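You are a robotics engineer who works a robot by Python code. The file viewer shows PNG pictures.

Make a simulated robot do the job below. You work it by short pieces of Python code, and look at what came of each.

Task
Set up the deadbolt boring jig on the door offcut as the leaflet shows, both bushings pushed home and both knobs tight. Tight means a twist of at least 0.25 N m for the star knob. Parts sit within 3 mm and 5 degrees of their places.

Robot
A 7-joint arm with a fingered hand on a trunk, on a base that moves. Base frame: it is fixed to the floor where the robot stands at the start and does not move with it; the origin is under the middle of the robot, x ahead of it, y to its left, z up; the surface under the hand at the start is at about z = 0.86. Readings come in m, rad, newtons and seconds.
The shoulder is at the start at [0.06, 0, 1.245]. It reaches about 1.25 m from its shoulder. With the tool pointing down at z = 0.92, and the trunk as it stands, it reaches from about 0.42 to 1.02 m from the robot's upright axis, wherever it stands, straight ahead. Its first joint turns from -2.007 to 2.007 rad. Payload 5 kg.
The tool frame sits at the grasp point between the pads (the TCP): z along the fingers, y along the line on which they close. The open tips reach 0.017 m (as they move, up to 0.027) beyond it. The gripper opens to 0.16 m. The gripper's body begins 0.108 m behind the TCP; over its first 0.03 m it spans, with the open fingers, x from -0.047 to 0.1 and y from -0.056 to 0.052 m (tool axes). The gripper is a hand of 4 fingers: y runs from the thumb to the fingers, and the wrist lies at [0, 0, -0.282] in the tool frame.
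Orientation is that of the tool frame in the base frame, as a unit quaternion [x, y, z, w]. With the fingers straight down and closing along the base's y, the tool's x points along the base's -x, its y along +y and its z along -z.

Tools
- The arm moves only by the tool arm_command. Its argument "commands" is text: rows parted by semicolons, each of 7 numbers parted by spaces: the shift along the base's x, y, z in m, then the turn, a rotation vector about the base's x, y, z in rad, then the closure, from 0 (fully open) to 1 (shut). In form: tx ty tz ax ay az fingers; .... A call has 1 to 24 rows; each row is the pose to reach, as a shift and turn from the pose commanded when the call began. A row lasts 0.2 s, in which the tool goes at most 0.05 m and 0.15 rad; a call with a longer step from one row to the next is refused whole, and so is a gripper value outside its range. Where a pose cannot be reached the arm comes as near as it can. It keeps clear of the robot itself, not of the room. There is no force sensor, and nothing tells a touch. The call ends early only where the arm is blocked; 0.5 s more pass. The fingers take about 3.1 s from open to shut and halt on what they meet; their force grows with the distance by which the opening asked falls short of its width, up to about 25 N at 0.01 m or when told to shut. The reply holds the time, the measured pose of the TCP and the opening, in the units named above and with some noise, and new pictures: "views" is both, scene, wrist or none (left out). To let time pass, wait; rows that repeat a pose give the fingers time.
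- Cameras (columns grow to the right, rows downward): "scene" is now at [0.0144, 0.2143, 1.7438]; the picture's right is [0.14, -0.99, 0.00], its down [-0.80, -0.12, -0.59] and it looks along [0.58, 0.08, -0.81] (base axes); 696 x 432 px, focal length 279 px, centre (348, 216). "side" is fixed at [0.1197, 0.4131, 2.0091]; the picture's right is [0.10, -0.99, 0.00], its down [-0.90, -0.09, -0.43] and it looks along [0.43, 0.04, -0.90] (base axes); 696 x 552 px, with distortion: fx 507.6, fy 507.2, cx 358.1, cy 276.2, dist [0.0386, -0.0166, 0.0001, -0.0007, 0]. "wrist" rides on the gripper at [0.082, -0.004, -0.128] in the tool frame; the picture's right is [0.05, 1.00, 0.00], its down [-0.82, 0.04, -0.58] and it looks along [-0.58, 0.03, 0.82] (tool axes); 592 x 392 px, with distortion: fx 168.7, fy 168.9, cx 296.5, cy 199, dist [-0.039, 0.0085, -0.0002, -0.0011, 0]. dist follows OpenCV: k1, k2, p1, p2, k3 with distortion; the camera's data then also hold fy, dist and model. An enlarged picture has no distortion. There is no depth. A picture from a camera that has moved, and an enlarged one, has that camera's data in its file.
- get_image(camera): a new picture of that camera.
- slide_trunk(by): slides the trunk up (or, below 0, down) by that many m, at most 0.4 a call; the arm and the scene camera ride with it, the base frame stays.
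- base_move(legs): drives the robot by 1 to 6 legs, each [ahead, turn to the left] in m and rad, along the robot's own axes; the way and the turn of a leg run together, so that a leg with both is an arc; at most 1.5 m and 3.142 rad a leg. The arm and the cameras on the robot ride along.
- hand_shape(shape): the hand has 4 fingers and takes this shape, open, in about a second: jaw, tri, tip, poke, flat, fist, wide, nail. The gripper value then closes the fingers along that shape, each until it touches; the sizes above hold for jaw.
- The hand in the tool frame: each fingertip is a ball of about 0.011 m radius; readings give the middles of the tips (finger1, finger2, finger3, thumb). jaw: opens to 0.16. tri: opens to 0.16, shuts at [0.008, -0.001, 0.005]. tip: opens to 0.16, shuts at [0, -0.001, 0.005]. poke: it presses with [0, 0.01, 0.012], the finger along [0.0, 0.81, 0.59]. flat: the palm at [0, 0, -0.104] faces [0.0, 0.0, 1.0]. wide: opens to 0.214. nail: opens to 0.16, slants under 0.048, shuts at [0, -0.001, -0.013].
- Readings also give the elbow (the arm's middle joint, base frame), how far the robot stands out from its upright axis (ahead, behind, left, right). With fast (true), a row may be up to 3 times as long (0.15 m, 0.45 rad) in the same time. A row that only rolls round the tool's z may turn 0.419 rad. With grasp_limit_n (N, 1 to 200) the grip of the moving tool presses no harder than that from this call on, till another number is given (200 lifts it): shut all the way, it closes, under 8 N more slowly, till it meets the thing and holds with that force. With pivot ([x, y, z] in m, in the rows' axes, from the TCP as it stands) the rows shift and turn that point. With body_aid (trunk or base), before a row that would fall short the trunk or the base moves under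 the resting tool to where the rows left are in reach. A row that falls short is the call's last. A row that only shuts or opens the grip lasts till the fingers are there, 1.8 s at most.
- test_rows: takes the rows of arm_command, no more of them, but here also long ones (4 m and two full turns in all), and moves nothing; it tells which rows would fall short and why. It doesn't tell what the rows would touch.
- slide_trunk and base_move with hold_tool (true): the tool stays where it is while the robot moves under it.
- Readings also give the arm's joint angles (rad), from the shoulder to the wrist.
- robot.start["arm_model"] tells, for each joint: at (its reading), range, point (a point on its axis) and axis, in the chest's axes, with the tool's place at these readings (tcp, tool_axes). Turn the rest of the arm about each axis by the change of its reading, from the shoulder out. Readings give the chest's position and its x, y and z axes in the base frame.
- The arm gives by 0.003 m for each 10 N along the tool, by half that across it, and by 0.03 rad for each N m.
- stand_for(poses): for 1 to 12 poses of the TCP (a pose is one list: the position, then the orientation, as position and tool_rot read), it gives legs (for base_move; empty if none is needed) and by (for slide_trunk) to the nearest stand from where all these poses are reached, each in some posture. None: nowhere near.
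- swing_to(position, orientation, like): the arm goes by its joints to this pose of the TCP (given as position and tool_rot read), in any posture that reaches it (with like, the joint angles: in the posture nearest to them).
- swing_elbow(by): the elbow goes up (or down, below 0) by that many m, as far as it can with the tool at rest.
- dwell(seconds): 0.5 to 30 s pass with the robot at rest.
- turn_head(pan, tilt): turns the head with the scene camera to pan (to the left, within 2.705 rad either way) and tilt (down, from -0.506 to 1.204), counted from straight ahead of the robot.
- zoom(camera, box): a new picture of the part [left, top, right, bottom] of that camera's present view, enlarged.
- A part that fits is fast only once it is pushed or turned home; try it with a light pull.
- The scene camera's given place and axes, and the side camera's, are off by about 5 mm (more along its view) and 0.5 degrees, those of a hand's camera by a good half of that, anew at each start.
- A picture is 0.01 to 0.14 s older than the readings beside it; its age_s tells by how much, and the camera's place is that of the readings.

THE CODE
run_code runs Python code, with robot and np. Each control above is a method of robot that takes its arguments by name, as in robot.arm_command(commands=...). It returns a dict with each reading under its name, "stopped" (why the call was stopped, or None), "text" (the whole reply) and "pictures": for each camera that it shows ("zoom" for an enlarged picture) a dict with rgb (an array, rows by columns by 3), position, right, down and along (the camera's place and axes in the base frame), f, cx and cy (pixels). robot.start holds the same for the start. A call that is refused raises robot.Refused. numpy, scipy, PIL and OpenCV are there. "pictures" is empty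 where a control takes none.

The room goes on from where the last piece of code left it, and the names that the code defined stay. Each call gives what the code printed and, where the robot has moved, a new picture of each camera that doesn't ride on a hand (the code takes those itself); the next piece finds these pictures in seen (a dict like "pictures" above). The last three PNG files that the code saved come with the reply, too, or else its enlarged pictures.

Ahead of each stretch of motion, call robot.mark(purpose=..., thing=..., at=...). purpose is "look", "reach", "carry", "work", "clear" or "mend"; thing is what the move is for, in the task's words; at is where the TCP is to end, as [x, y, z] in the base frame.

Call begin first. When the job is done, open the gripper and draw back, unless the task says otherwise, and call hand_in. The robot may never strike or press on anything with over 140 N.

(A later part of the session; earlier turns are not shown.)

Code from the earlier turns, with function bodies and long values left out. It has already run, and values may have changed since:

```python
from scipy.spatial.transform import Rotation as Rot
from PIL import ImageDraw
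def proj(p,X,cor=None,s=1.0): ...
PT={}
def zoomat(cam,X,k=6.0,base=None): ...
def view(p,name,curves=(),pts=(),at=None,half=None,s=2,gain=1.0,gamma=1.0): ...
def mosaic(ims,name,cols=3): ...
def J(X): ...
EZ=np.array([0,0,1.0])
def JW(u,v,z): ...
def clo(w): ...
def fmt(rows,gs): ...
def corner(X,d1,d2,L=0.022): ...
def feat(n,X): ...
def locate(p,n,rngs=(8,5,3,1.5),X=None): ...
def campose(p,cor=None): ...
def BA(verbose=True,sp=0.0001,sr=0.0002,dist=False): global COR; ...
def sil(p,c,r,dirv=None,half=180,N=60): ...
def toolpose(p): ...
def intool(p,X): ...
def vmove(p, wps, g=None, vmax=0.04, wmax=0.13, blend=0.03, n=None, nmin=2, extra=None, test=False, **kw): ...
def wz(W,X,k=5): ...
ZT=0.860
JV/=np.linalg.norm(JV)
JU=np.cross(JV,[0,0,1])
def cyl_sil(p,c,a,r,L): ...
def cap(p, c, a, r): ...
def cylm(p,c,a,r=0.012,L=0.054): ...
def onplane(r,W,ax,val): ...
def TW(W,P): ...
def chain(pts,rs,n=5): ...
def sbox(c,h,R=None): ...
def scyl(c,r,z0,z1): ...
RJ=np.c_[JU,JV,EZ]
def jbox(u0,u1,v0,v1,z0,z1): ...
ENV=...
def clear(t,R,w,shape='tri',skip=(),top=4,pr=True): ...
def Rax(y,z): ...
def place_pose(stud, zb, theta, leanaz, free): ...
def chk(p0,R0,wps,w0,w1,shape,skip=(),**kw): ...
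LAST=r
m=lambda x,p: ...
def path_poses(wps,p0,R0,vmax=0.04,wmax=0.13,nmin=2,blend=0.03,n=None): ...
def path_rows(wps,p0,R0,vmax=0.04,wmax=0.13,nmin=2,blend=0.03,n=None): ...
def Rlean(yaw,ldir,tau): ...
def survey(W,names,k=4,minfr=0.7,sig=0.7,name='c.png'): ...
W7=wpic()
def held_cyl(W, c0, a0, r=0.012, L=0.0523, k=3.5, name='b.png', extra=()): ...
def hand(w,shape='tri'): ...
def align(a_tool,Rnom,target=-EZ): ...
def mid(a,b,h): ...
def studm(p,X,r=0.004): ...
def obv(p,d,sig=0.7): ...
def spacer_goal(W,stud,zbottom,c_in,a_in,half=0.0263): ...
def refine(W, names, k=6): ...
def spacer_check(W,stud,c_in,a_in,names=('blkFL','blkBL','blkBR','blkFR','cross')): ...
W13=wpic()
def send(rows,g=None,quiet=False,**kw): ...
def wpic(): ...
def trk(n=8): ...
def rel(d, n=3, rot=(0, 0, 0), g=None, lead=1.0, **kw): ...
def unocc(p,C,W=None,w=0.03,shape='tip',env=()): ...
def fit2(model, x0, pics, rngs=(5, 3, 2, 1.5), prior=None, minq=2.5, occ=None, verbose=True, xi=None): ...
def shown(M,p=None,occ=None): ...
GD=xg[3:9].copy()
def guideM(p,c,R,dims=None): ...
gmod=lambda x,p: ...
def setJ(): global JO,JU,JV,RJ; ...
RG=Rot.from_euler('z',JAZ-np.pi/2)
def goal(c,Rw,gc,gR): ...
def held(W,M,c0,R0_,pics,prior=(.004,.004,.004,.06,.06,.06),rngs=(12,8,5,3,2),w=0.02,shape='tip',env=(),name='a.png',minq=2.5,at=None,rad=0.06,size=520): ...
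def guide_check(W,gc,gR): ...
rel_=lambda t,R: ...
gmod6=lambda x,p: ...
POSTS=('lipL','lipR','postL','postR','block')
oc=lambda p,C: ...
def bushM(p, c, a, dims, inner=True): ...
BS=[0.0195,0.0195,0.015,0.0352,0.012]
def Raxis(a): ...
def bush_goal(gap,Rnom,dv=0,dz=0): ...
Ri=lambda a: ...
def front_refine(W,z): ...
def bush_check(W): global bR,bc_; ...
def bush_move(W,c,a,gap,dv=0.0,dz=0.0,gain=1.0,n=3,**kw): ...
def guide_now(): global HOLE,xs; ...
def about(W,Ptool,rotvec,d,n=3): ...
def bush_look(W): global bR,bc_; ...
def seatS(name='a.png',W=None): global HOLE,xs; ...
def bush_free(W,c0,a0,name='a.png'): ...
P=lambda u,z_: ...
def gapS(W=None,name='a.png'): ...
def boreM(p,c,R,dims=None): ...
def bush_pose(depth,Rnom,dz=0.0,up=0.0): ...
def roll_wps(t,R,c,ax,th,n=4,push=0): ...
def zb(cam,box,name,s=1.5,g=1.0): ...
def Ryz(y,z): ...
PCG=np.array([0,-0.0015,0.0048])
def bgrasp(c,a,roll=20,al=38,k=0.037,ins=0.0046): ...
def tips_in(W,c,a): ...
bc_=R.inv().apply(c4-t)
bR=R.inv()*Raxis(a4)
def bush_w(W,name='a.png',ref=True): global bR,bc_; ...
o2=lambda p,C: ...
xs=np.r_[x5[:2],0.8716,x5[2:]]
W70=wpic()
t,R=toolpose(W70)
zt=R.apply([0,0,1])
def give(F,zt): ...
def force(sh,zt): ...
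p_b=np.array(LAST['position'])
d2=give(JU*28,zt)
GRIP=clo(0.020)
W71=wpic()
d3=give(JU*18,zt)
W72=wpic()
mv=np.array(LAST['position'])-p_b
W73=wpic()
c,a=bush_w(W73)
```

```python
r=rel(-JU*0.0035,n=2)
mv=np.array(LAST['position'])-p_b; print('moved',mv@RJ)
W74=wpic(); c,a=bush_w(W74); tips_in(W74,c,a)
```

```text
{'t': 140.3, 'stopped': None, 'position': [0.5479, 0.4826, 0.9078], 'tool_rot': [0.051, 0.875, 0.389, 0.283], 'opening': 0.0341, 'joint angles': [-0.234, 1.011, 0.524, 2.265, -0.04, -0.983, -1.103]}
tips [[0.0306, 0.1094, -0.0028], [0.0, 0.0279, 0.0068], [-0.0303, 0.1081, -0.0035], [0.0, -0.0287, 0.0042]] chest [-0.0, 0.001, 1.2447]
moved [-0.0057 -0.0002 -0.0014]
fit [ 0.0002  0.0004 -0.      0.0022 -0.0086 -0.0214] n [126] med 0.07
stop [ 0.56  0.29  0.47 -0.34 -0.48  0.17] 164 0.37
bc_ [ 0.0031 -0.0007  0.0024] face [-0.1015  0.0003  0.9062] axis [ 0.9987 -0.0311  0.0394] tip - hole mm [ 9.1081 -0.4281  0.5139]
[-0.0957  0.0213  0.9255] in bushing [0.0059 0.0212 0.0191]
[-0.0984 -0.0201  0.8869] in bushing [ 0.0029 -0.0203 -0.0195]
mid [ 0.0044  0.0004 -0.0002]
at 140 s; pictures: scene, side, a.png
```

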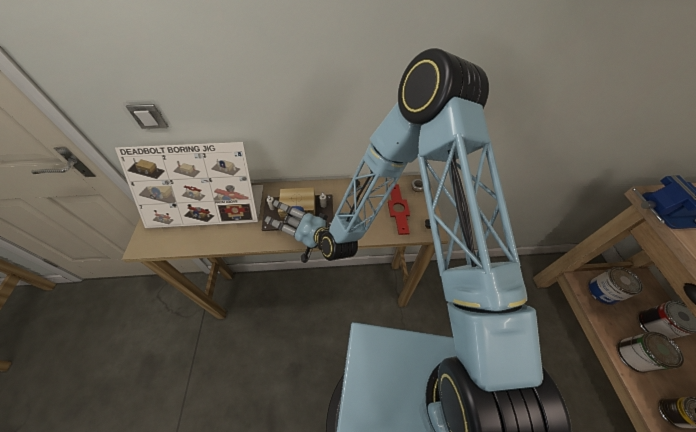

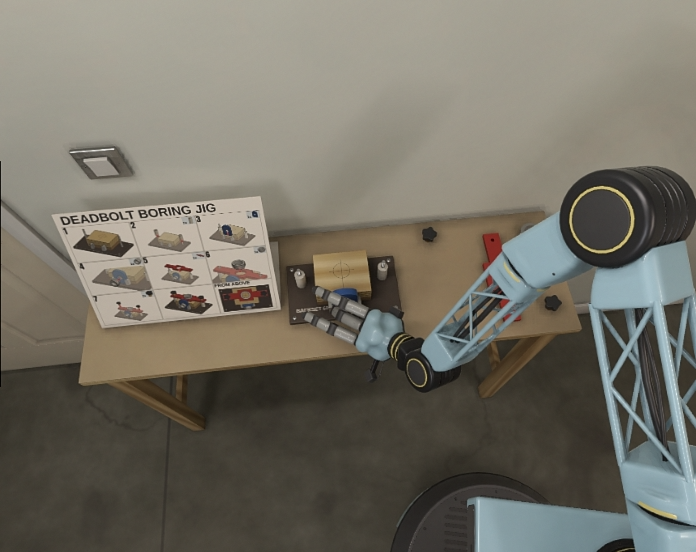

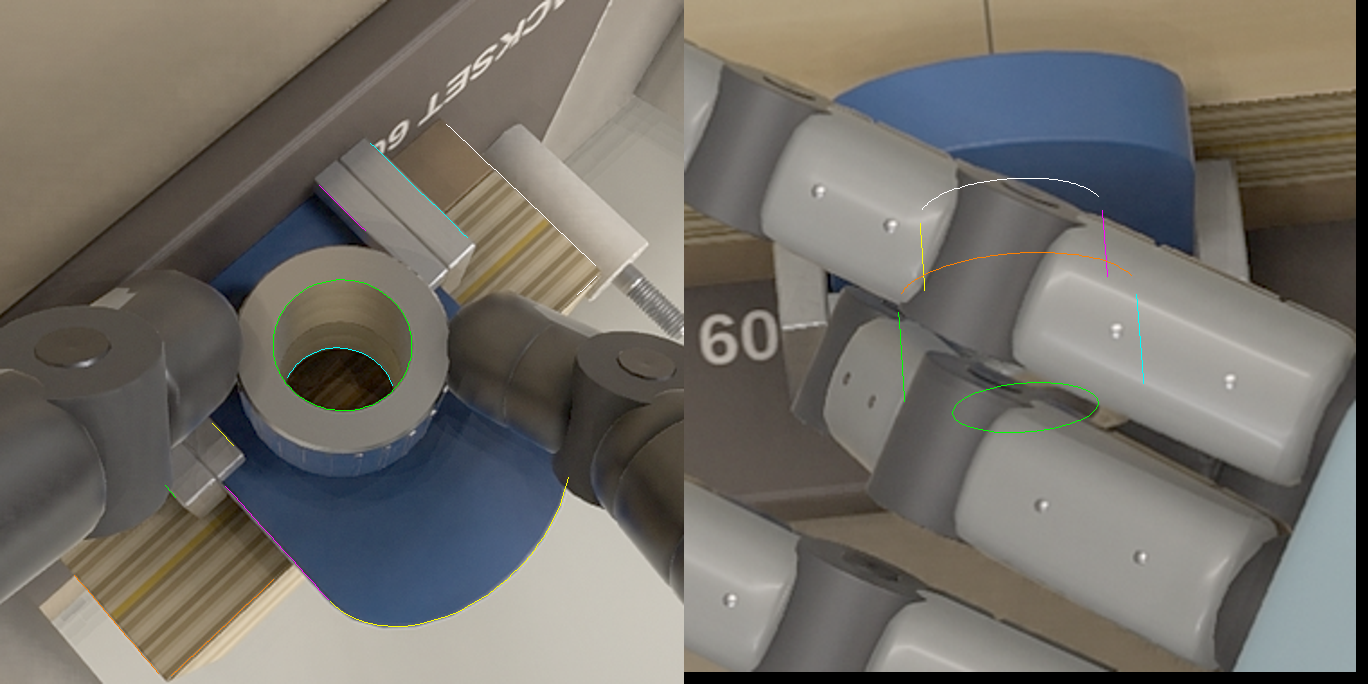

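```python
for k in (21,22,23,24,25,26,27,28,29,30,31):
    p=globals()['W%d'%k]; t,R=toolpose(p); print(k,np.round(J(t),4),'y',np.round(R.apply([0,1,0])@RJ,2),'z',np.round(R.apply([0,0,1])@RJ,2))
print(J(PT['bushS']), GD, LAST['joint angles'])
print(ENV.keys())
```

```text
21 [-0.1041 -0.2225  0.9711] y [0.59 0.81 0.  ] z [ 0.  0. -1.]
22 [-0.1023 -0.2237  0.9388] y [0.59 0.81 0.  ] z [ 0.  0. -1.]
23 [-0.1015 -0.2223  0.9376] y [0.59 0.81 0.  ] z [ 0.  0. -1.]
24 [-0.0751 -0.0031  0.9896] y [1.   0.   0.03] z [ 0.03  0.02 -1.  ]
25 [-0.0665 -0.0002  0.9862] y [1.   0.   0.02] z [ 0.02 -0.01 -1.  ]
26 [-0.0668  0.0002  0.971 ] y [1.   0.   0.02] z [ 0.02 -0.01 -1.  ]
27 [-0.0663  0.0005  0.95  ] y [1.   0.   0.02] z [ 0.02 -0.01 -1.  ]
28 [-0.021  -0.2422  0.9252] y [ 0.82 -0.57 -0.  ] z [ 0.35  0.5  -0.8 ]
29 [-0.021  -0.2414  0.8924] y [ 0.82 -0.57  0.  ] z [ 0.35  0.5  -0.8 ]
30 [-0.0228 -0.2426  0.9267] y [ 0.82 -0.57 -0.  ] z [ 0.34  0.5  -0.8 ]
31 [-0.1167  0.0029  0.9119] y [-0.01  1.    0.  ] z [ 0.8   0.01 -0.6 ]
[-0.0204 -0.2388  0.8952] [0.0592 0.0155 0.0642 0.0204 0.0154 0.0356] [-0.234, 1.011, 0.524, 2.265, -0.04, -0.983, -1.103]
dict_keys(['table', 'wall', 'plate', 'block', 'studL', 'studR', 'leaflet', 'bushL', 'knob1', 'knob2', 'bridgeA', 'bridgeB', 'spR', 'spL', 'guide', 'lipL', 'lipR', 'postL', 'postR'])
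at 140 s; pictures: none, as the robot has not moved
```

```python
G0=JW(-0.1015,-0.2223,0.905); nb=0.59*JU+0.81*JV
ims=[]
for k in range(0,28):
    p=globals().get('W%d'%k)
    if p is None: continue
    o,Rc=campose(p); v=o-G0; v/=np.linalg.norm(v)
    if k>23: continue
    uv=proj(p,G0); ok=((G0-o)@Rc[:,2]>0) and 0<uv[0]<592 and 0<uv[1]<392
    print(k,round(float(v@nb),2),np.round(uv),ok)
    if ok and v@nb>0.08:
        im=view(p,None,at=G0,half=38,s=5,gamma=0.6); ImageDraw.Draw(im).text((5,5),'W%d'%k,fill=(255,0,0)); ims.append(im)
if ims: mosaic(ims,'a.png',5)
```

```text
0 -0.33 [365.  98.] True
1 -0.33 [365.  98.] True
2 -0.34 [421.  97.] True
3 -0.38 [444. 101.] True
4 -0.38 [440. 100.] True
5 -0.62 [334. 218.] True
6 0.52 [175.  65.] True
7 0.73 [169. 132.] True
8 0.73 [169. 135.] True
9 0.53 [193.  80.] True
10 0.37 [180. 313.] True
11 0.38 [174. 313.] True
12 0.4 [164. 311.] True
13 0.59 [129. 307.] True
14 -0.64 [ 585. -122.] False
15 -0.7 [1062. -571.] False
16 -0.69 [1029. -555.] False
17 0.77 [242. 314.] True
18 0.79 [240. 323.] True
19 0.8 [238. 329.] True
20 0.86 [228. 370.] True
21 -0.04 [299. 165.] True
22 -0.05 [299. 175.] True
23 -0.04 [298. 176.] True
at 140 s; pictures: a.png
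```

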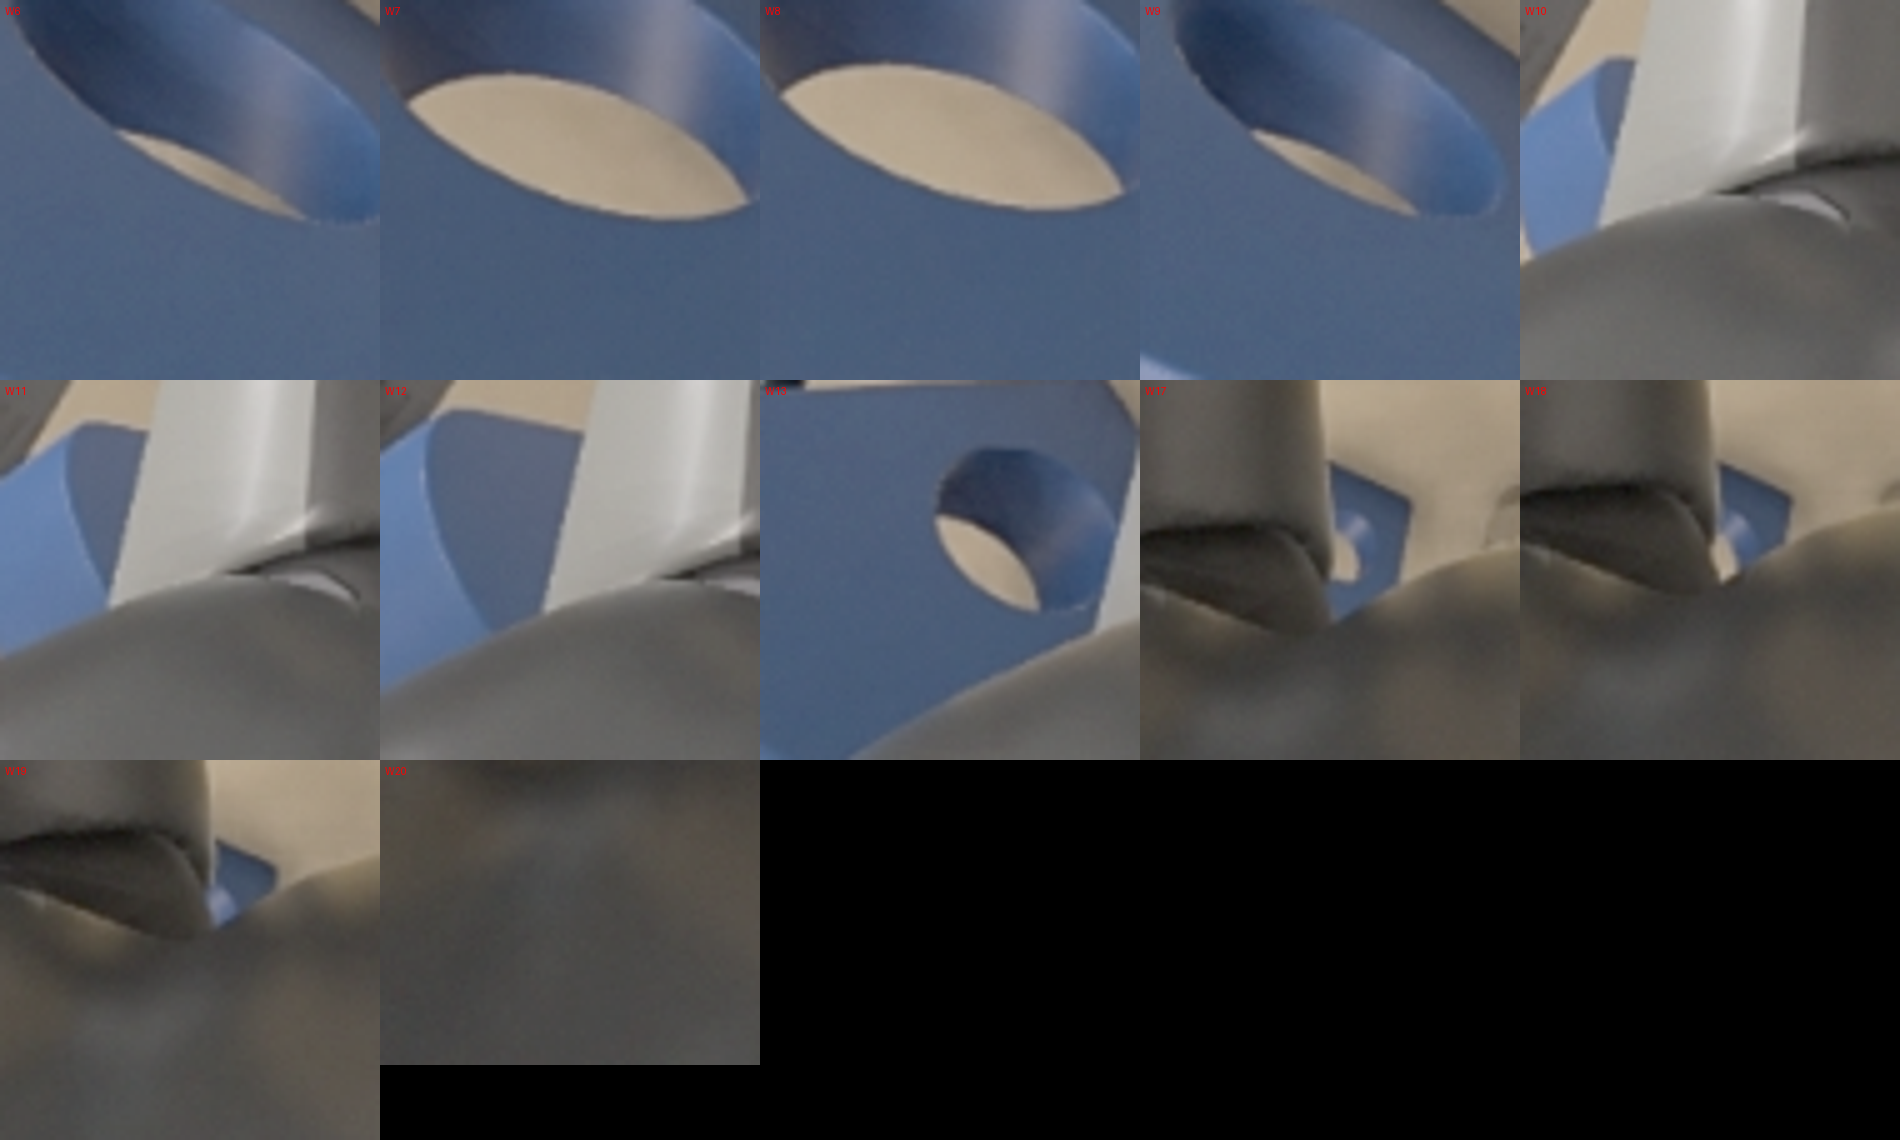

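```python
mosaic([view(p,None,at=G0,half=130,s=3.3,gamma=0.6) for p in (W7,W13)],'a.png',2)
```

```text
at 140 s; pictures: a.png
```

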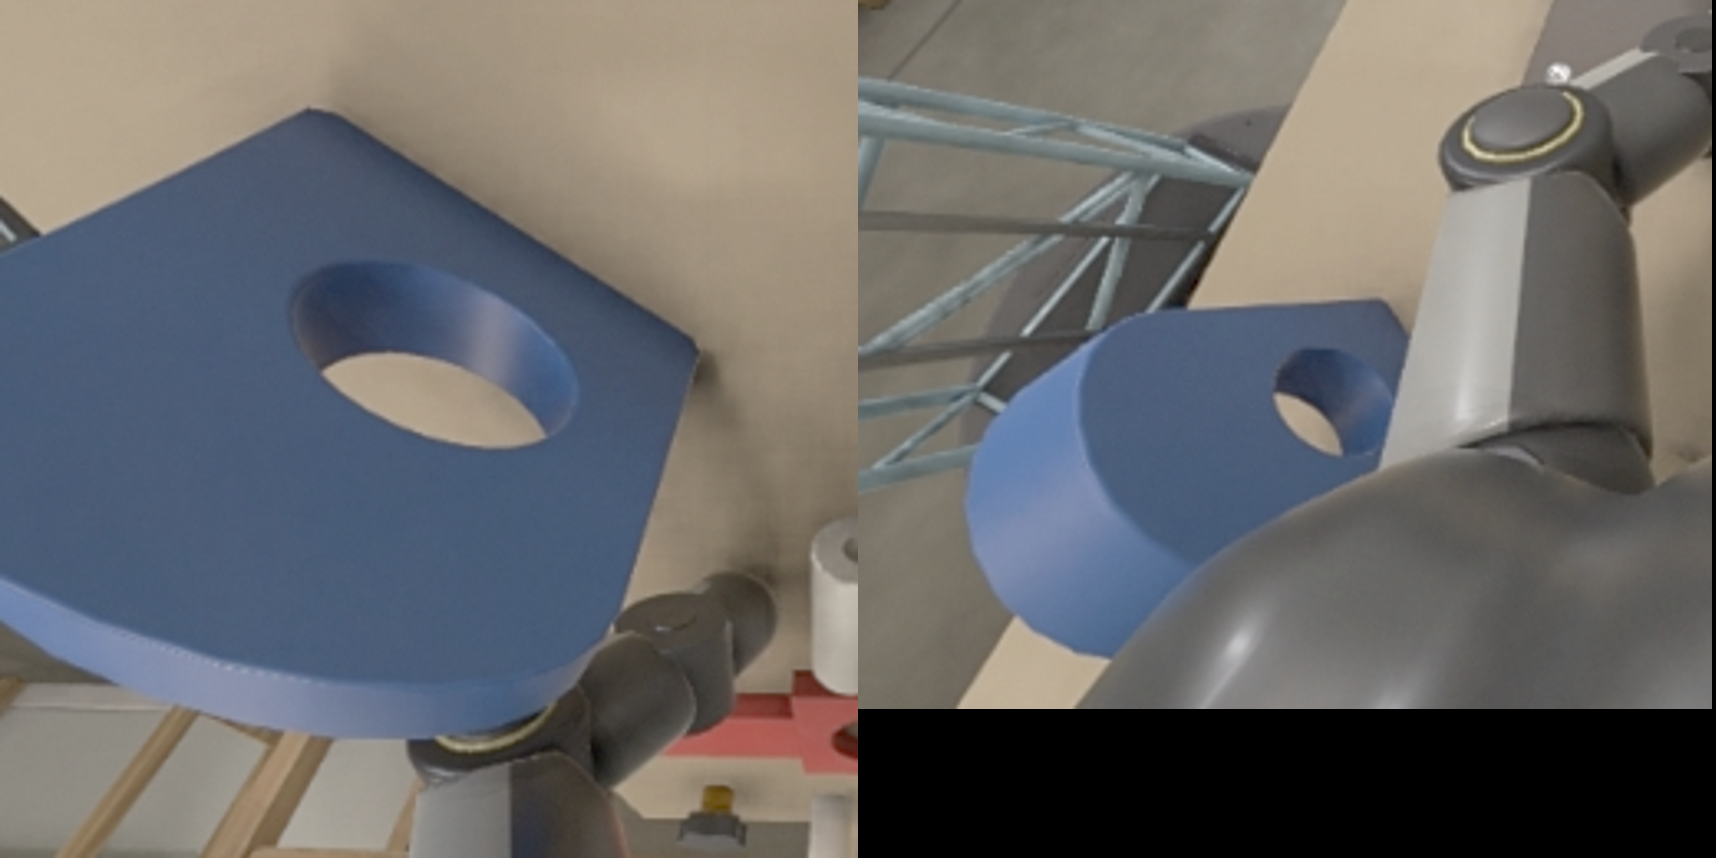

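```python
def bush_pts():
    P_=[]
    for s,r_ in ((0,0.0195),(0.02,0.0195),(0.0352,0.015)):
        for th in np.linspace(0,2*np.pi,16,endpoint=False): P_.append([r_*np.cos(th),r_*np.sin(th),s])
    return np.array(P_)
def objclear(p0,R0,rows,Pt,skip=()):
    out=[]
    for i,r_ in enumerate(rows):
        Q=p0+r_[:3]+(Rot.from_rotvec(r_[3:])*R0).apply(Pt)
        out.append(min((round(float(f(Q).min())*1000,1),k,i) for k,f in ENV.items() if k not in skip))
    print('object',[(o[0],o[1]) for o in out])
t,R=toolpose(W74); at_=bR.apply([0,0,1]); print('axis in tool',at_)
Rn=Ryz(JU,JV*0.75-EZ*0.66); Rs=align(at_,Rn,-EZ); print(Rs.as_matrix().T@RJ)
PARK=JW(-0.09,-0.197,ZT)
def stand(h,Rs=Rs): return PARK+EZ*(BS[3]+h)-Rs.apply(bc_)
def mid(Ra,Rb,f): return Rot.from_rotvec((Rb*Ra.inv()).as_rotvec()*f)*Ra
wps=[(t-JU*0.022,R),(JW(-0.128,-0.03,0.925),mid(R,Rs,0.2)),(JW(-0.105,-0.16,0.93),mid(R,Rs,0.8)),(stand(0.016),Rs)]
rows=chk(t,R,wps,0.033,0.033,'tip',blend=0.008,wmax=0.13,vmax=0.03)
objclear(t,R,rows,bc_+bR.apply(bush_pts()))
vmove(W74,wps,blend=0.008,wmax=0.13,vmax=0.03,test=True)
clear(stand(0),Rs,0.033,'tip',top=5)
```

```text
axis in tool [-0.7814  0.024   0.6236]
[[ 0.0184  0.6238  0.7814]
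 [ 0.9997  0.0006 -0.024 ]
 [-0.0154  0.7816 -0.6236]]
17 rows; least clearance [(4.0, 'plate', 'th', 0), (9.7, 'table', 'f3', 16), (9.9, 'studR', 'f3', 9)]
object [(-3.9, 'guide'), (8.7, 'lipR'), (9.8, 'lipR'), (13.6, 'lipR'), (11.8, 'lipR'), (9.9, 'lipR'), (18.2, 'lipR'), (20.7, 'plate'), (19.9, 'plate'), (19.6, 'plate'), (19.8, 'plate'), (20.6, 'plate'), (24.4, 'plate'), (26.9, 'table'), (21.2, 'table'), (17.3, 'table'), (16.0, 'table')]
17 every row is in reach
fingertips at the last pose, as now bent (base frame): [[0.704, 0.33, 0.932], [0.626, 0.301, 0.905], [0.709, 0.293, 0.886], [0.571, 0.288, 0.908]]
[(-6.3, 'table', 'f3'), (18.6, 'table', 'f2'), (19.9, 'table', 'th'), (31.0, 'knob1', 'f3'), (40.6, 'table', 'f1')]
at 140 s; pictures: scene, side
```

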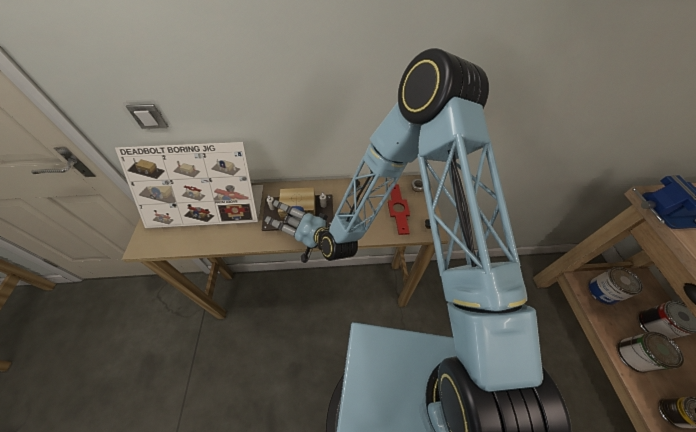

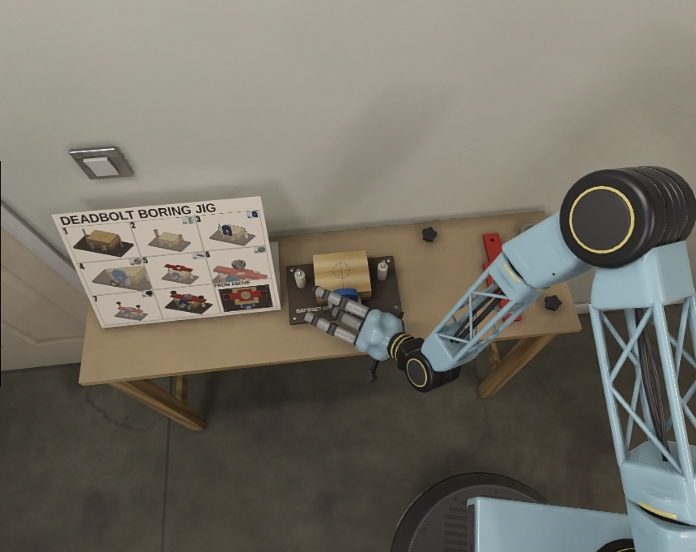

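```python
Rs2=Rot.from_rotvec(-JV*np.radians(4))*Rot.from_rotvec(-JU*np.radians(4))*Rs
print(Rs2.as_matrix().T@RJ)
def stand(h,Rq): 
    ax=(Rq*bR).apply([0,0,1]); return PARK+EZ*(h+0.015*np.hypot(ax[0],ax[1]))-ax*BS[3]-Rq.apply(bc_)
clear(stand(0,Rs2),Rs2,0.033,'tip')
wps=[(t-JU*0.024,R),(JW(-0.134,-0.03,0.925),mid(R,Rs2,0.2)),(JW(-0.118,-0.165,0.94),mid(R,Rs2,0.78)),(stand(0.014,Rs2),Rs2)]
rows=chk(t,R,wps,0.033,0.033,'tip',blend=0.008,wmax=0.13,vmax=0.03)
objclear(t,R,rows,bc_+bR.apply(bush_pts()))
robot.mark(purpose='mend',thing='small bushing',at=[float(x) for x in stand(0,Rs2)])
GRIP=clo(0.024)
rows=[np.zeros(6),np.zeros(6)]+rows
r=send(rows,[GRIP]*len(rows),grasp_limit_n=16)
W75=wpic(); t,R=toolpose(W75); z=wz(W75,t+R.apply(bc_),3.0)
bc_,bR,c,Rw=held(W75,boreM,bc_,bR,[z],rngs=(16,12,8,5,3,2),w=0.04,name='a.png'); a=Rw.apply([0,0,1]); print(bc_,J(c),a@RJ,'tip',J(c+a*BS[3])); tips_in(W75,c,a+1e-6)
```

```text
[[-0.033   0.6768  0.7355]
 [ 0.9989 -0.0011  0.0458]
 [ 0.0318  0.7362 -0.676 ]]
[(2.7, 'table', 'f3'), (19.3, 'table', 'th'), (21.8, 'table', 'f2'), (32.8, 'knob1', 'f3')]
16 rows; least clearance [(4.1, 'plate', 'th', 0), (15.2, 'table', 'th', 1), (16.7, 'table', 'f3', 15)]
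object [(-3.7, 'guide'), (10.5, 'lipR'), (13.7, 'lipR'), (18.7, 'lipR'), (17.5, 'lipR'), (18.1, 'lipR'), (27.1, 'plate'), (27.6, 'plate'), (28.5, 'plate'), (30.0, 'plate'), (31.8, 'plate'), (37.8, 'plate'), (32.6, 'table'), (23.1, 'table'), (16.3, 'table'), (14.0, 'table')]
{'t': 144.6, 'stopped': None, 'position': [0.5972, 0.2941, 0.9077], 'tool_rot': [0.569, 0.718, 0.269, -0.297], 'opening': 0.0334, 'joint angles': [0.511, 1.138, 0.836, 1.988, 0.19, 0.37, -0.422]}
tips [[0.0301, 0.0938, 0.005], [-0.0001, 0.0271, 0.0064], [-0.0297, 0.0937, 0.0052], [0.0002, -0.0276, 0.0028]] chest [-0.0004, 0.0009, 1.2458]
fit [ 0.0001 -0.0005  0.0001  0.0247  0.0206  0.0006] n [125] med 0.05
[ 0.0029 -0.0006  0.002 ] [-0.0941 -0.1965  0.908 ] [ 0.0578 -0.0463 -0.9973] tip [-0.0921 -0.1982  0.8729]
[-0.0662 -0.1955  0.9042] in bushing [0.0054 0.0183 0.0208]
[-0.121  -0.1976  0.9041] in bushing [ 0.0023 -0.0176 -0.0205]
mid [0.0038 0.0003 0.0002]
at 145 s; pictures: scene, side, a.png
```

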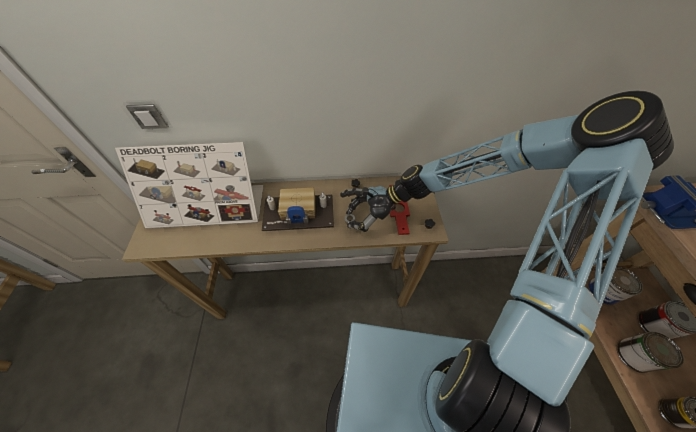

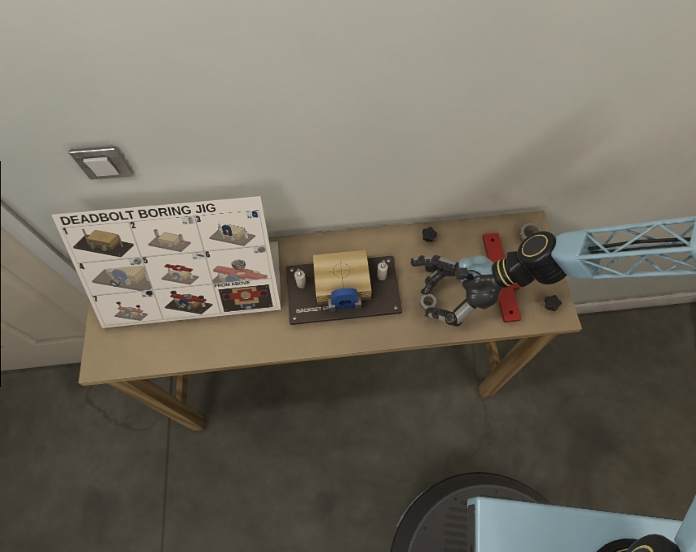

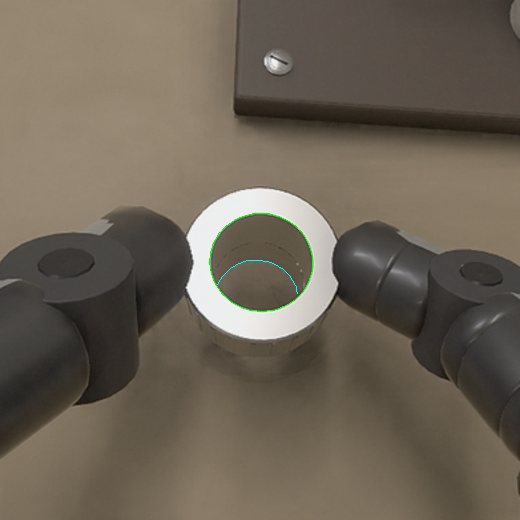

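```python
print(J(np.array(LAST['elbow'])))
d=-EZ*0.0118
rows=[np.r_[d*0.3,0,0,0],np.r_[d*0.8,0,0,0],np.r_[d,0,0,0],np.r_[d,0,0,0]]
r=send(rows,[GRIP,GRIP,GRIP,clo(0.052)],grasp_limit_n=6)
W76=wpic(); t,R=toolpose(W76)
z=wz(W76,PARK+EZ*0.03,3.0); zs=zoomat('side',PARK+EZ*0.03,6); zc=zoomat('scene',PARK+EZ*0.03,6)
Rb0=Raxis(-EZ)
def park_fit(pics,W,c0):
    mod=lambda x,p:boreM(p,c0+np.r_[x[0],x[1],0],Rb0)
    x=fit2(mod,[0,0],pics,rngs=(16,10,6,3,2),prior=[.005,.005],occ=lambda p,C:unocc(p,C,W,LAST['opening']))
    cc=c0+np.r_[x[0],x[1],0]
    mosaic([view(p,None,shown(mod(x,p)),at=cc,half=110,s=2.4,gamma=0.7) for p in pics],'a.png',3); print('bushing top',J(cc)); return cc
cS=park_fit([z,zs,zc],W76,JW(-0.092,-0.198,ZT+BS[3]))
```

```text
[-0.3153 -0.6536  1.4306]
{'t': 146.9, 'stopped': None, 'position': [0.5968, 0.2919, 0.8978], 'tool_rot': [0.569, 0.718, 0.269, -0.296], 'opening': 0.053, 'joint angles': [0.508, 1.157, 0.829, 1.984, 0.183, 0.36, -0.429]}
tips [[0.0301, 0.1201, -0.0109], [-0.0004, 0.0367, 0.0067], [-0.0301, 0.1241, -0.014], [0.0, -0.0373, 0.0043]] chest [-0.0004, 0.0006, 1.2458]
fit [-0.0017  0.0016] n [92, 102, 144] med 0.26
bushing top [-0.0933 -0.196   0.8952]
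at 147 s; pictures: scene, side, a.png
```

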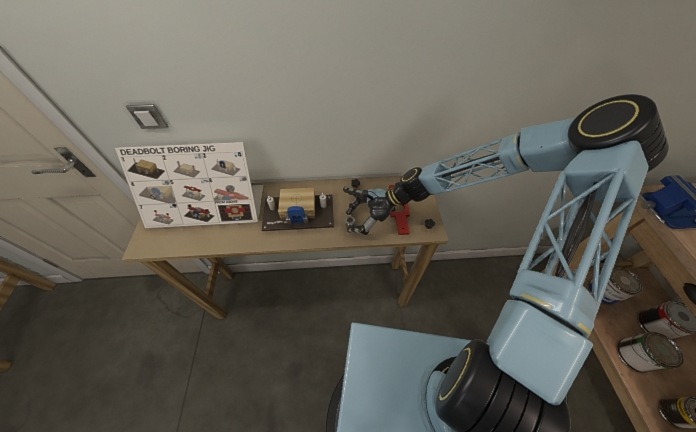

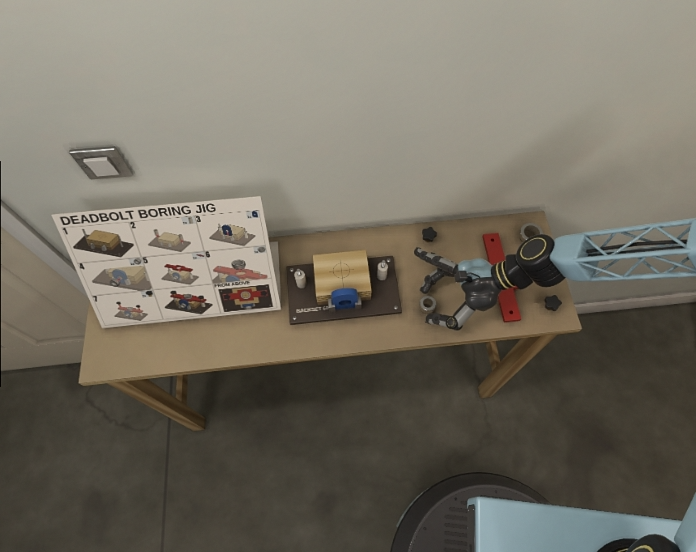

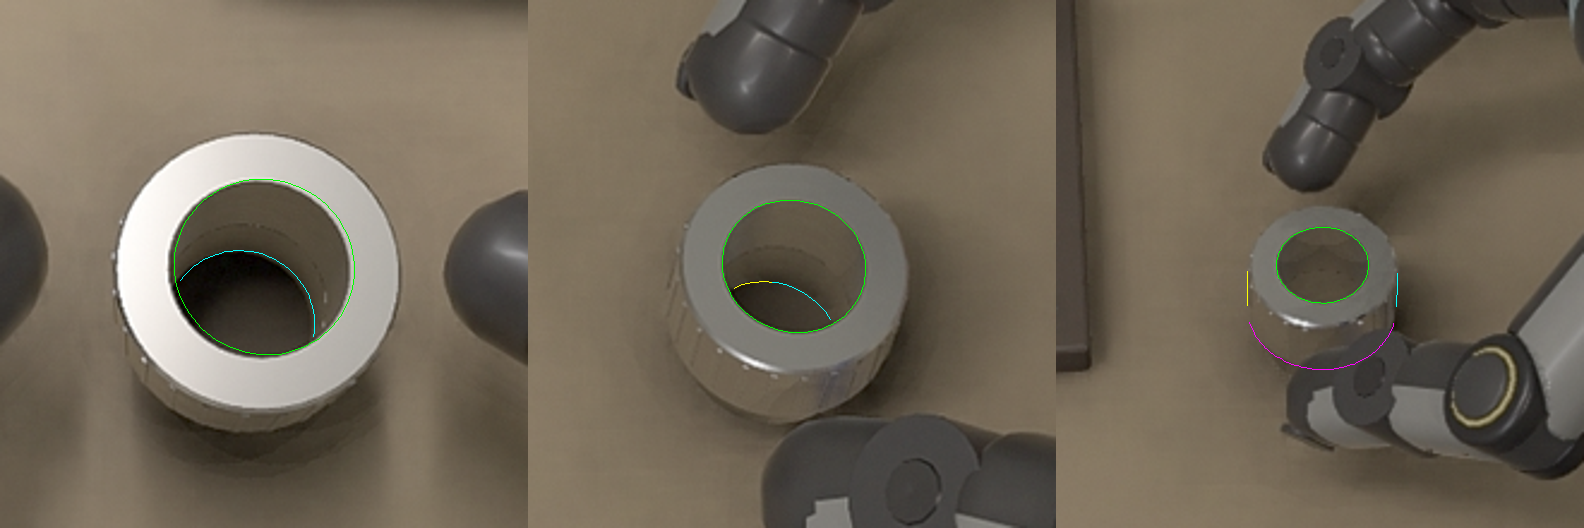

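```python
Xm=JW(-0.07,0,0.92); zs=zoomat('side',Xm,6); zc=zoomat('scene',Xm,6)
o2=lambda p,C:unocc(p,C,None,env=POSTS)&(C[:,2]>0.874)
x5=fit2(lambda x,p:gmod6(x,p),xs,[zs,zc],rngs=(6,4,3,2),prior=[.001,.001,.001,.01,.01,.01],occ=o2)
mosaic([view(p,None,shown(gmod6(x5,p),p,o2),at=Xm,half=140,s=2.5,gamma=0.6) for p in (zs,zc)],'b.png',2)
xs_before=x5.copy()
ENV['bushS']=scyl(cS[0],cS[1],0.0195,0.86,0.8952) if False else (lambda P,c=cS.copy():np.maximum(np.linalg.norm(P[:,:2]-c[:2],axis=1)-0.0195,P[:,2]-c[2]))
RV=Ryz(JU,-EZ); tg=JW(x5[0],x5[1],0.9445)-RV.apply(PCG)
t,R=toolpose(W76)
wps=[(t+EZ*0.035-JV*0.005,mid(R,RV,0.1)),(JW(-0.075,-0.06,1.0),mid(R,RV,0.85)),(tg+EZ*0.035,RV),(tg,RV)]
rows=chk(t,R,wps,0.052,0.04,'tip',blend=0.015,vmax=0.035)
vmove(W76,wps,g=clo(0.04),blend=0.015,vmax=0.035,test=True)
```

```text
fit [-0.0674 -0.      0.8716  0.0152  0.0063  0.0006] n [208, 233] med 0.2
11 rows; least clearance [(4.4, 'bushS', 'f2', 0), (6.4, 'block', 'f1', 10), (9.7, 'guide', 'th', 9)]
11 every row is in reach
fingertips at the last pose, as now bent (base frame): [[0.694, 0.548, 0.96], [0.619, 0.502, 0.943], [0.711, 0.49, 0.963], [0.546, 0.486, 0.945]]
at 147 s; pictures: scene, side, b.png
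```

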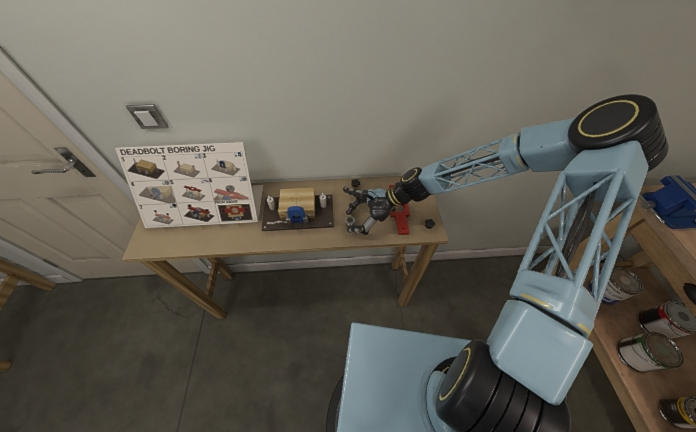

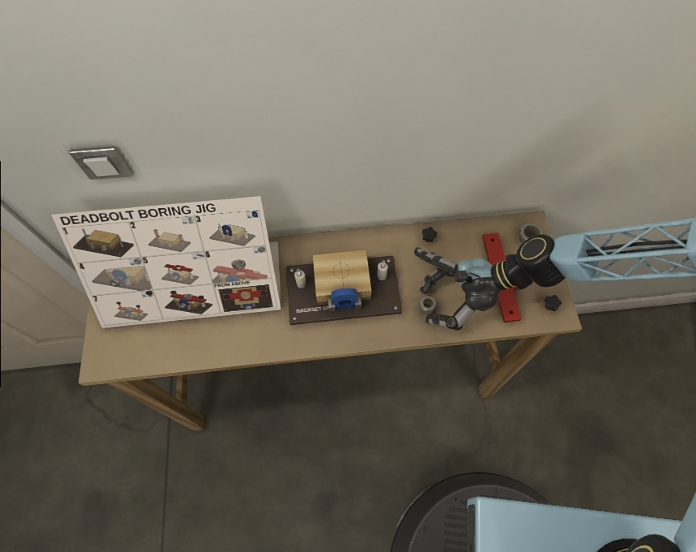

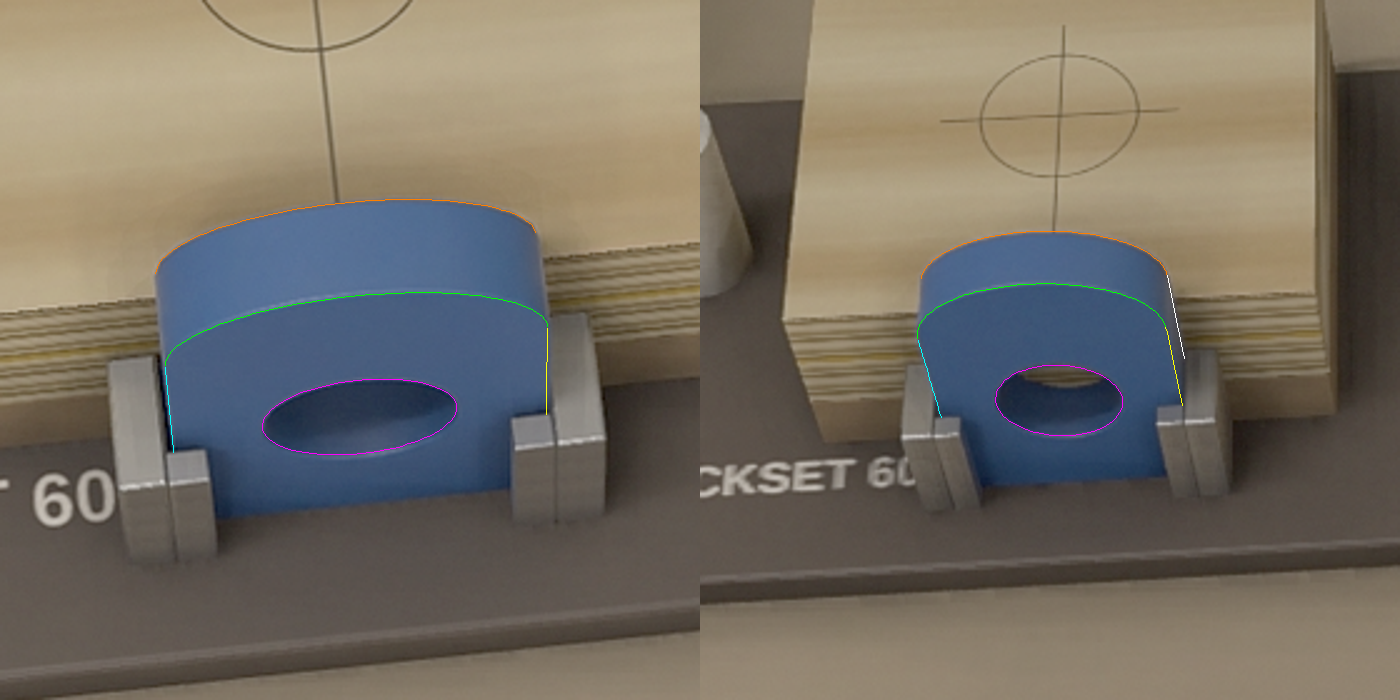

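```python
robot.mark(purpose='mend',thing='edge guide',at=[float(x) for x in tg])
r=vmove(W76,wps,g=[clo(0.052)]*3+[clo(0.036)]*9,blend=0.015,vmax=0.035,n=12)
W77=wpic(); t,R=toolpose(W77)
g0=JW(*xs_before[:3]); Rg0=RG*Rot.from_rotvec(xs_before[3:])
z=wz(W77,JW(-0.0675,0,0.93),2.5)
gc_=R.inv().apply(g0-t); gR_=R.inv()*Rg0
gc_,gR_,cg,Rg=held(W77,guideM,gc_,gR_,[z],prior=(.002,.002,.001,.01,.01,.01),w=0.036,env=POSTS+('block',),at=JW(-0.0675,0,0.93),size=800); print(J(cg),gc_)
print('top mid in tool',gc_+gR_.apply([0,0,0.073]))
```

```text
{'t': 150.0, 'stopped': None, 'position': [0.582, 0.4933, 0.9499], 'tool_rot': [0.629, 0.777, -0.002, -0.004], 'opening': 0.0342, 'joint angles': [-0.499, 0.845, 0.367, 1.635, -0.4, 0.74, 0.843]}
tips [[0.0297, 0.1225, -0.0132], [-0.0004, 0.0281, 0.007], [-0.0307, 0.1237, -0.0131], [0.0002, -0.0313, 0.0049]] chest [0.0007, 0.0003, 1.2438]
fit [-0.0019  0.0003  0.0002 -0.0026  0.0175 -0.0048] n [121] med 0.17
[-0.0692  0.0006  0.8719] [ 0.0015 -0.0025  0.0758]
top mid in tool [ 0.0012 -0.0029  0.0028]
at 150 s; pictures: scene, side, a.png
```

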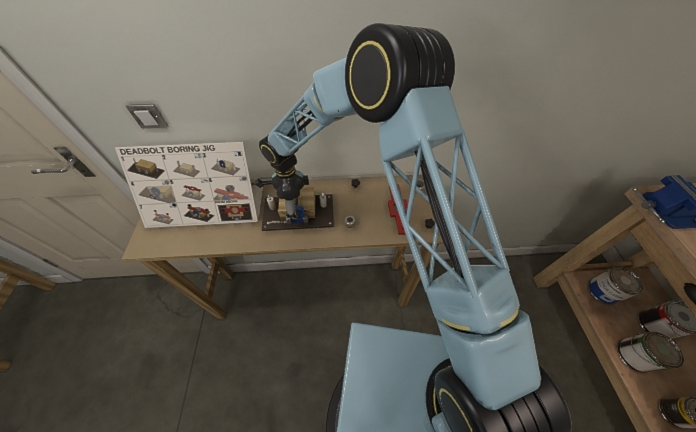

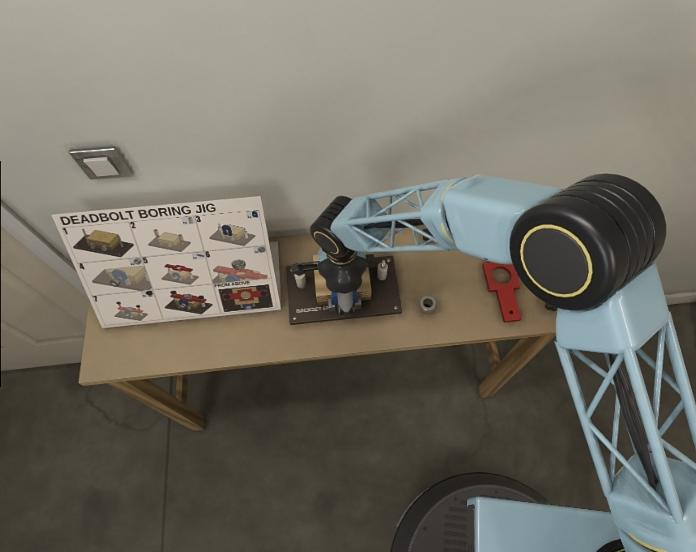

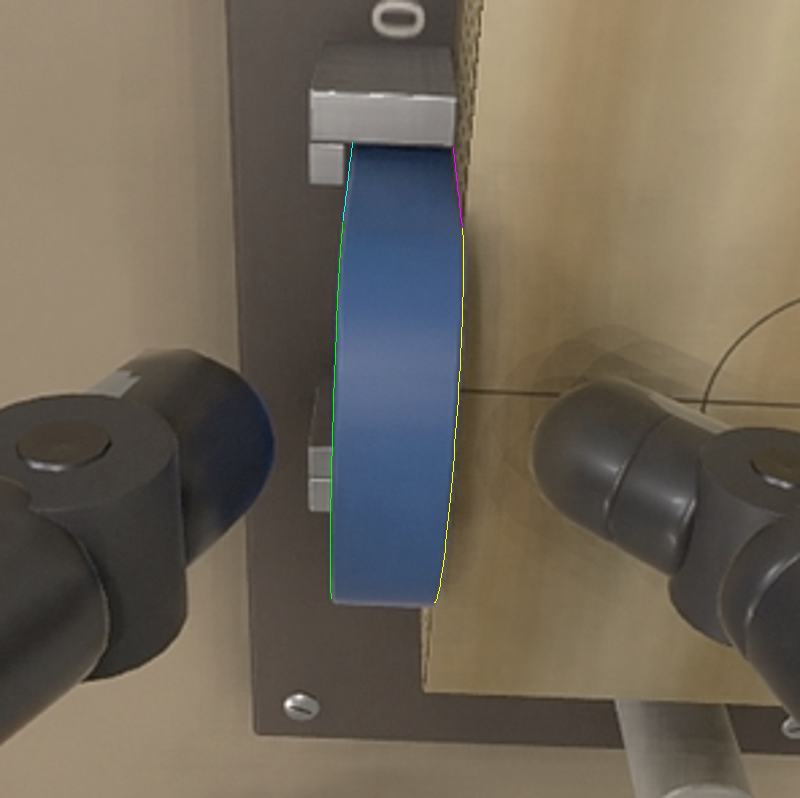

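```python
d=-JU*0.001+JV*0.0005
GRIP=clo(0.004)
r=send([np.r_[d,0,0,0],np.r_[d,0,0,0]],[clo(0.03),GRIP],grasp_limit_n=20)
W78=wpic(); t,R=toolpose(W78); z=wz(W78,JW(-0.0675,0,0.93),2.5)
gc_,gR_,cg,Rg=held(W78,guideM,R.inv().apply(cg-t),R.inv()*Rg,[z],prior=(.002,.002,.001,.01,.01,.01),w=0.016,env=POSTS+('block',),at=JW(-0.0675,0,0.93),size=800); print(J(cg),gc_,np.degrees((Rg*RG.inv()).as_rotvec()@RJ))
```

```text
{'t': 152.6, 'stopped': None, 'position': [0.581, 0.4955, 0.9496], 'tool_rot': [0.63, 0.777, -0.001, -0.003], 'opening': 0.0116, 'joint angles': [-0.501, 0.841, 0.367, 1.639, -0.398, 0.738, 0.845]}
tips [[0.029, 0.0988, 0.0033], [-0.0007, 0.0154, 0.0058], [-0.0293, 0.1021, 0.0026], [-0.0001, -0.0173, 0.0038]] chest [0.0008, 0.0005, 1.2438]
fit [-0.0003  0.001   0.0025 -0.0023  0.0357  0.0006] n [126] med 0.21
[-0.0692  0.0017  0.8744] [ 0.0009 -0.004   0.0754] [ 0.7312  2.1642 -0.2156]
at 153 s; pictures: scene, side, a.png
```

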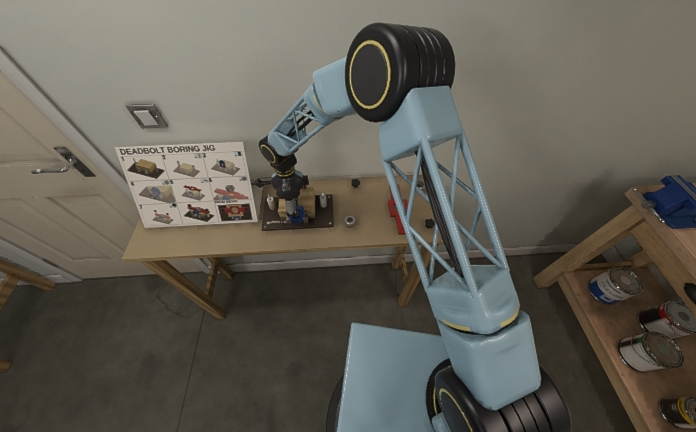

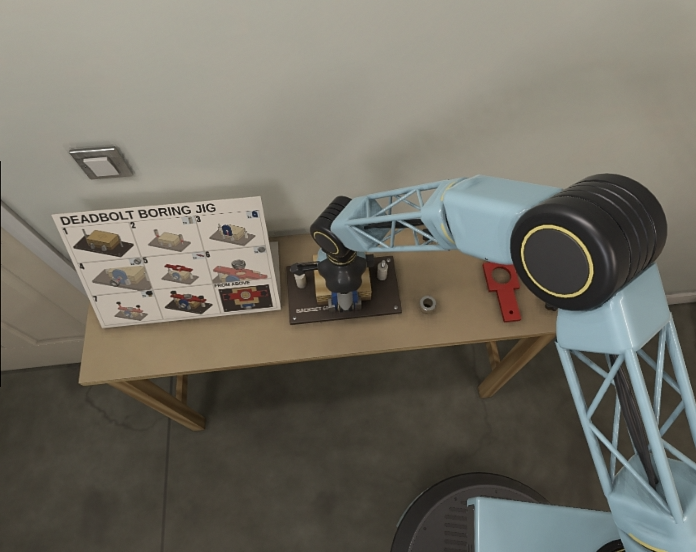

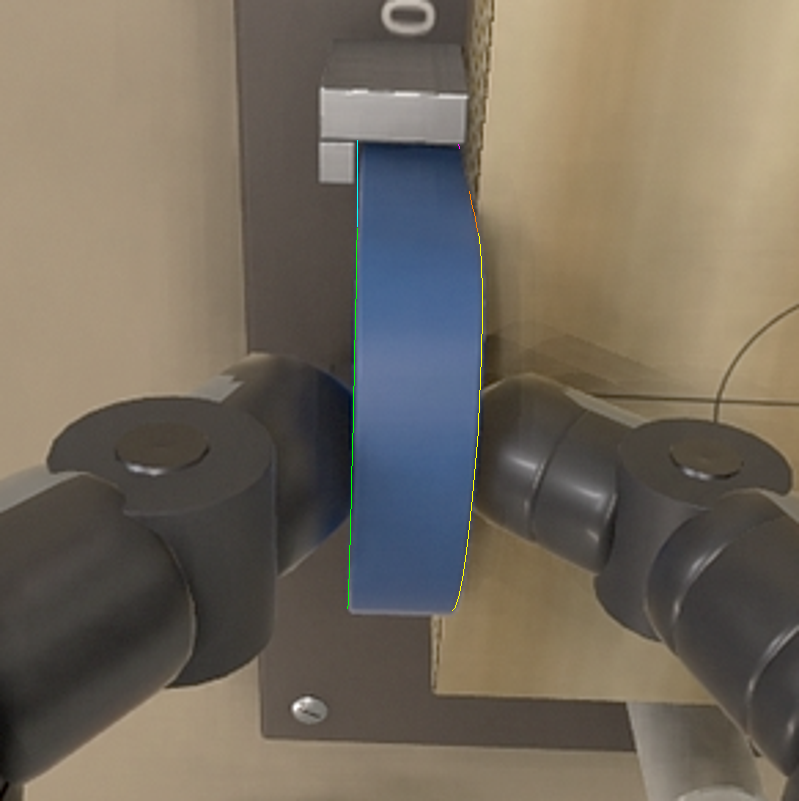

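```python
t,R=toolpose(W78)
R1=Rot.from_rotvec(-JV*np.radians(1.5))*R; pc=t+R.apply(PCG)
t1=pc+EZ*0.068-JU*0.0012-R1.apply(PCG)
rowsA=path_rows([(pc+EZ*0.015-JU*0.0010-R1.apply(PCG),R1),(t1,R1)],t,R,vmax=0.02,n=5,blend=0.004)
angs=np.cumsum([0.2,0.39,0.4,0.4,0.4,0.4,0.4,0.36,0.1916])
rowsB=[np.r_[t1-t,((R1*Rot.from_rotvec([0,0,-a_]))*R.inv()).as_rotvec()] for a_ in angs]
R2=R1*Rot.from_rotvec([0,0,-angs[-1]])
RGf=Rot.from_rotvec(EZ*np.pi)*RG
t3,R3=goal(JW(-0.072,0.0003,0.911),RGf,gc_,gR_)
rowsC=[np.r_[tt-t,(RR*R.inv()).as_rotvec()] for tt,RR in path_poses([(t3+EZ*0.022,R3),(t3,R3)],t1,R2,n=4,blend=0.003)]
rows=rowsA+rowsB+rowsC
print(len(rows),np.degrees((R3*R2.inv()).as_rotvec()@RJ))
worst=sorted(clear(t+r_[:3],Rot.from_rotvec(r_[3:])*R,0.012,'tip',skip=('guide',),pr=False)[0]+(i,) for i,r_ in enumerate(rows)); print(worst[:4])
GP=np.array([[x,y,z] for x in np.linspace(-0.03,0.03,7) for y in(-0.008,0.008) for z in(0,0.02,0.04)])
objclear(t,R,rows,gc_+gR_.apply(GP),skip=('guide',))
print(robot.test_rows(commands=fmt(rows,[GRIP]*len(rows)))['text'])
```

```text
18 [0.2708 3.1539 0.2241]
[(12.6, 'block', 'f2', 0), (29.9, 'block', 'f2', 1), (43.5, 'block', 'th', 17), (47.1, 'leaflet', 'f3', 8)]
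object [(-0.9, 'postL'), (-0.9, 'postL'), (0.3, 'block'), (10.6, 'block'), (16.2, 'block'), (16.4, 'block'), (16.6, 'block'), (16.6, 'block'), (16.6, 'block'), (16.6, 'block'), (16.6, 'block'), (16.6, 'block'), (16.6, 'block'), (17.2, 'block'), (14.3, 'block'), (6.2, 'block'), (3.9, 'block'), (3.9, 'block')]
every row is in reach
fingertips at the last pose, as now bent (base frame): [[0.484, 0.442, 0.986], [0.559, 0.489, 0.981], [0.468, 0.5, 0.987], [0.591, 0.496, 0.981]]
at 153 s; pictures: scene, side
```

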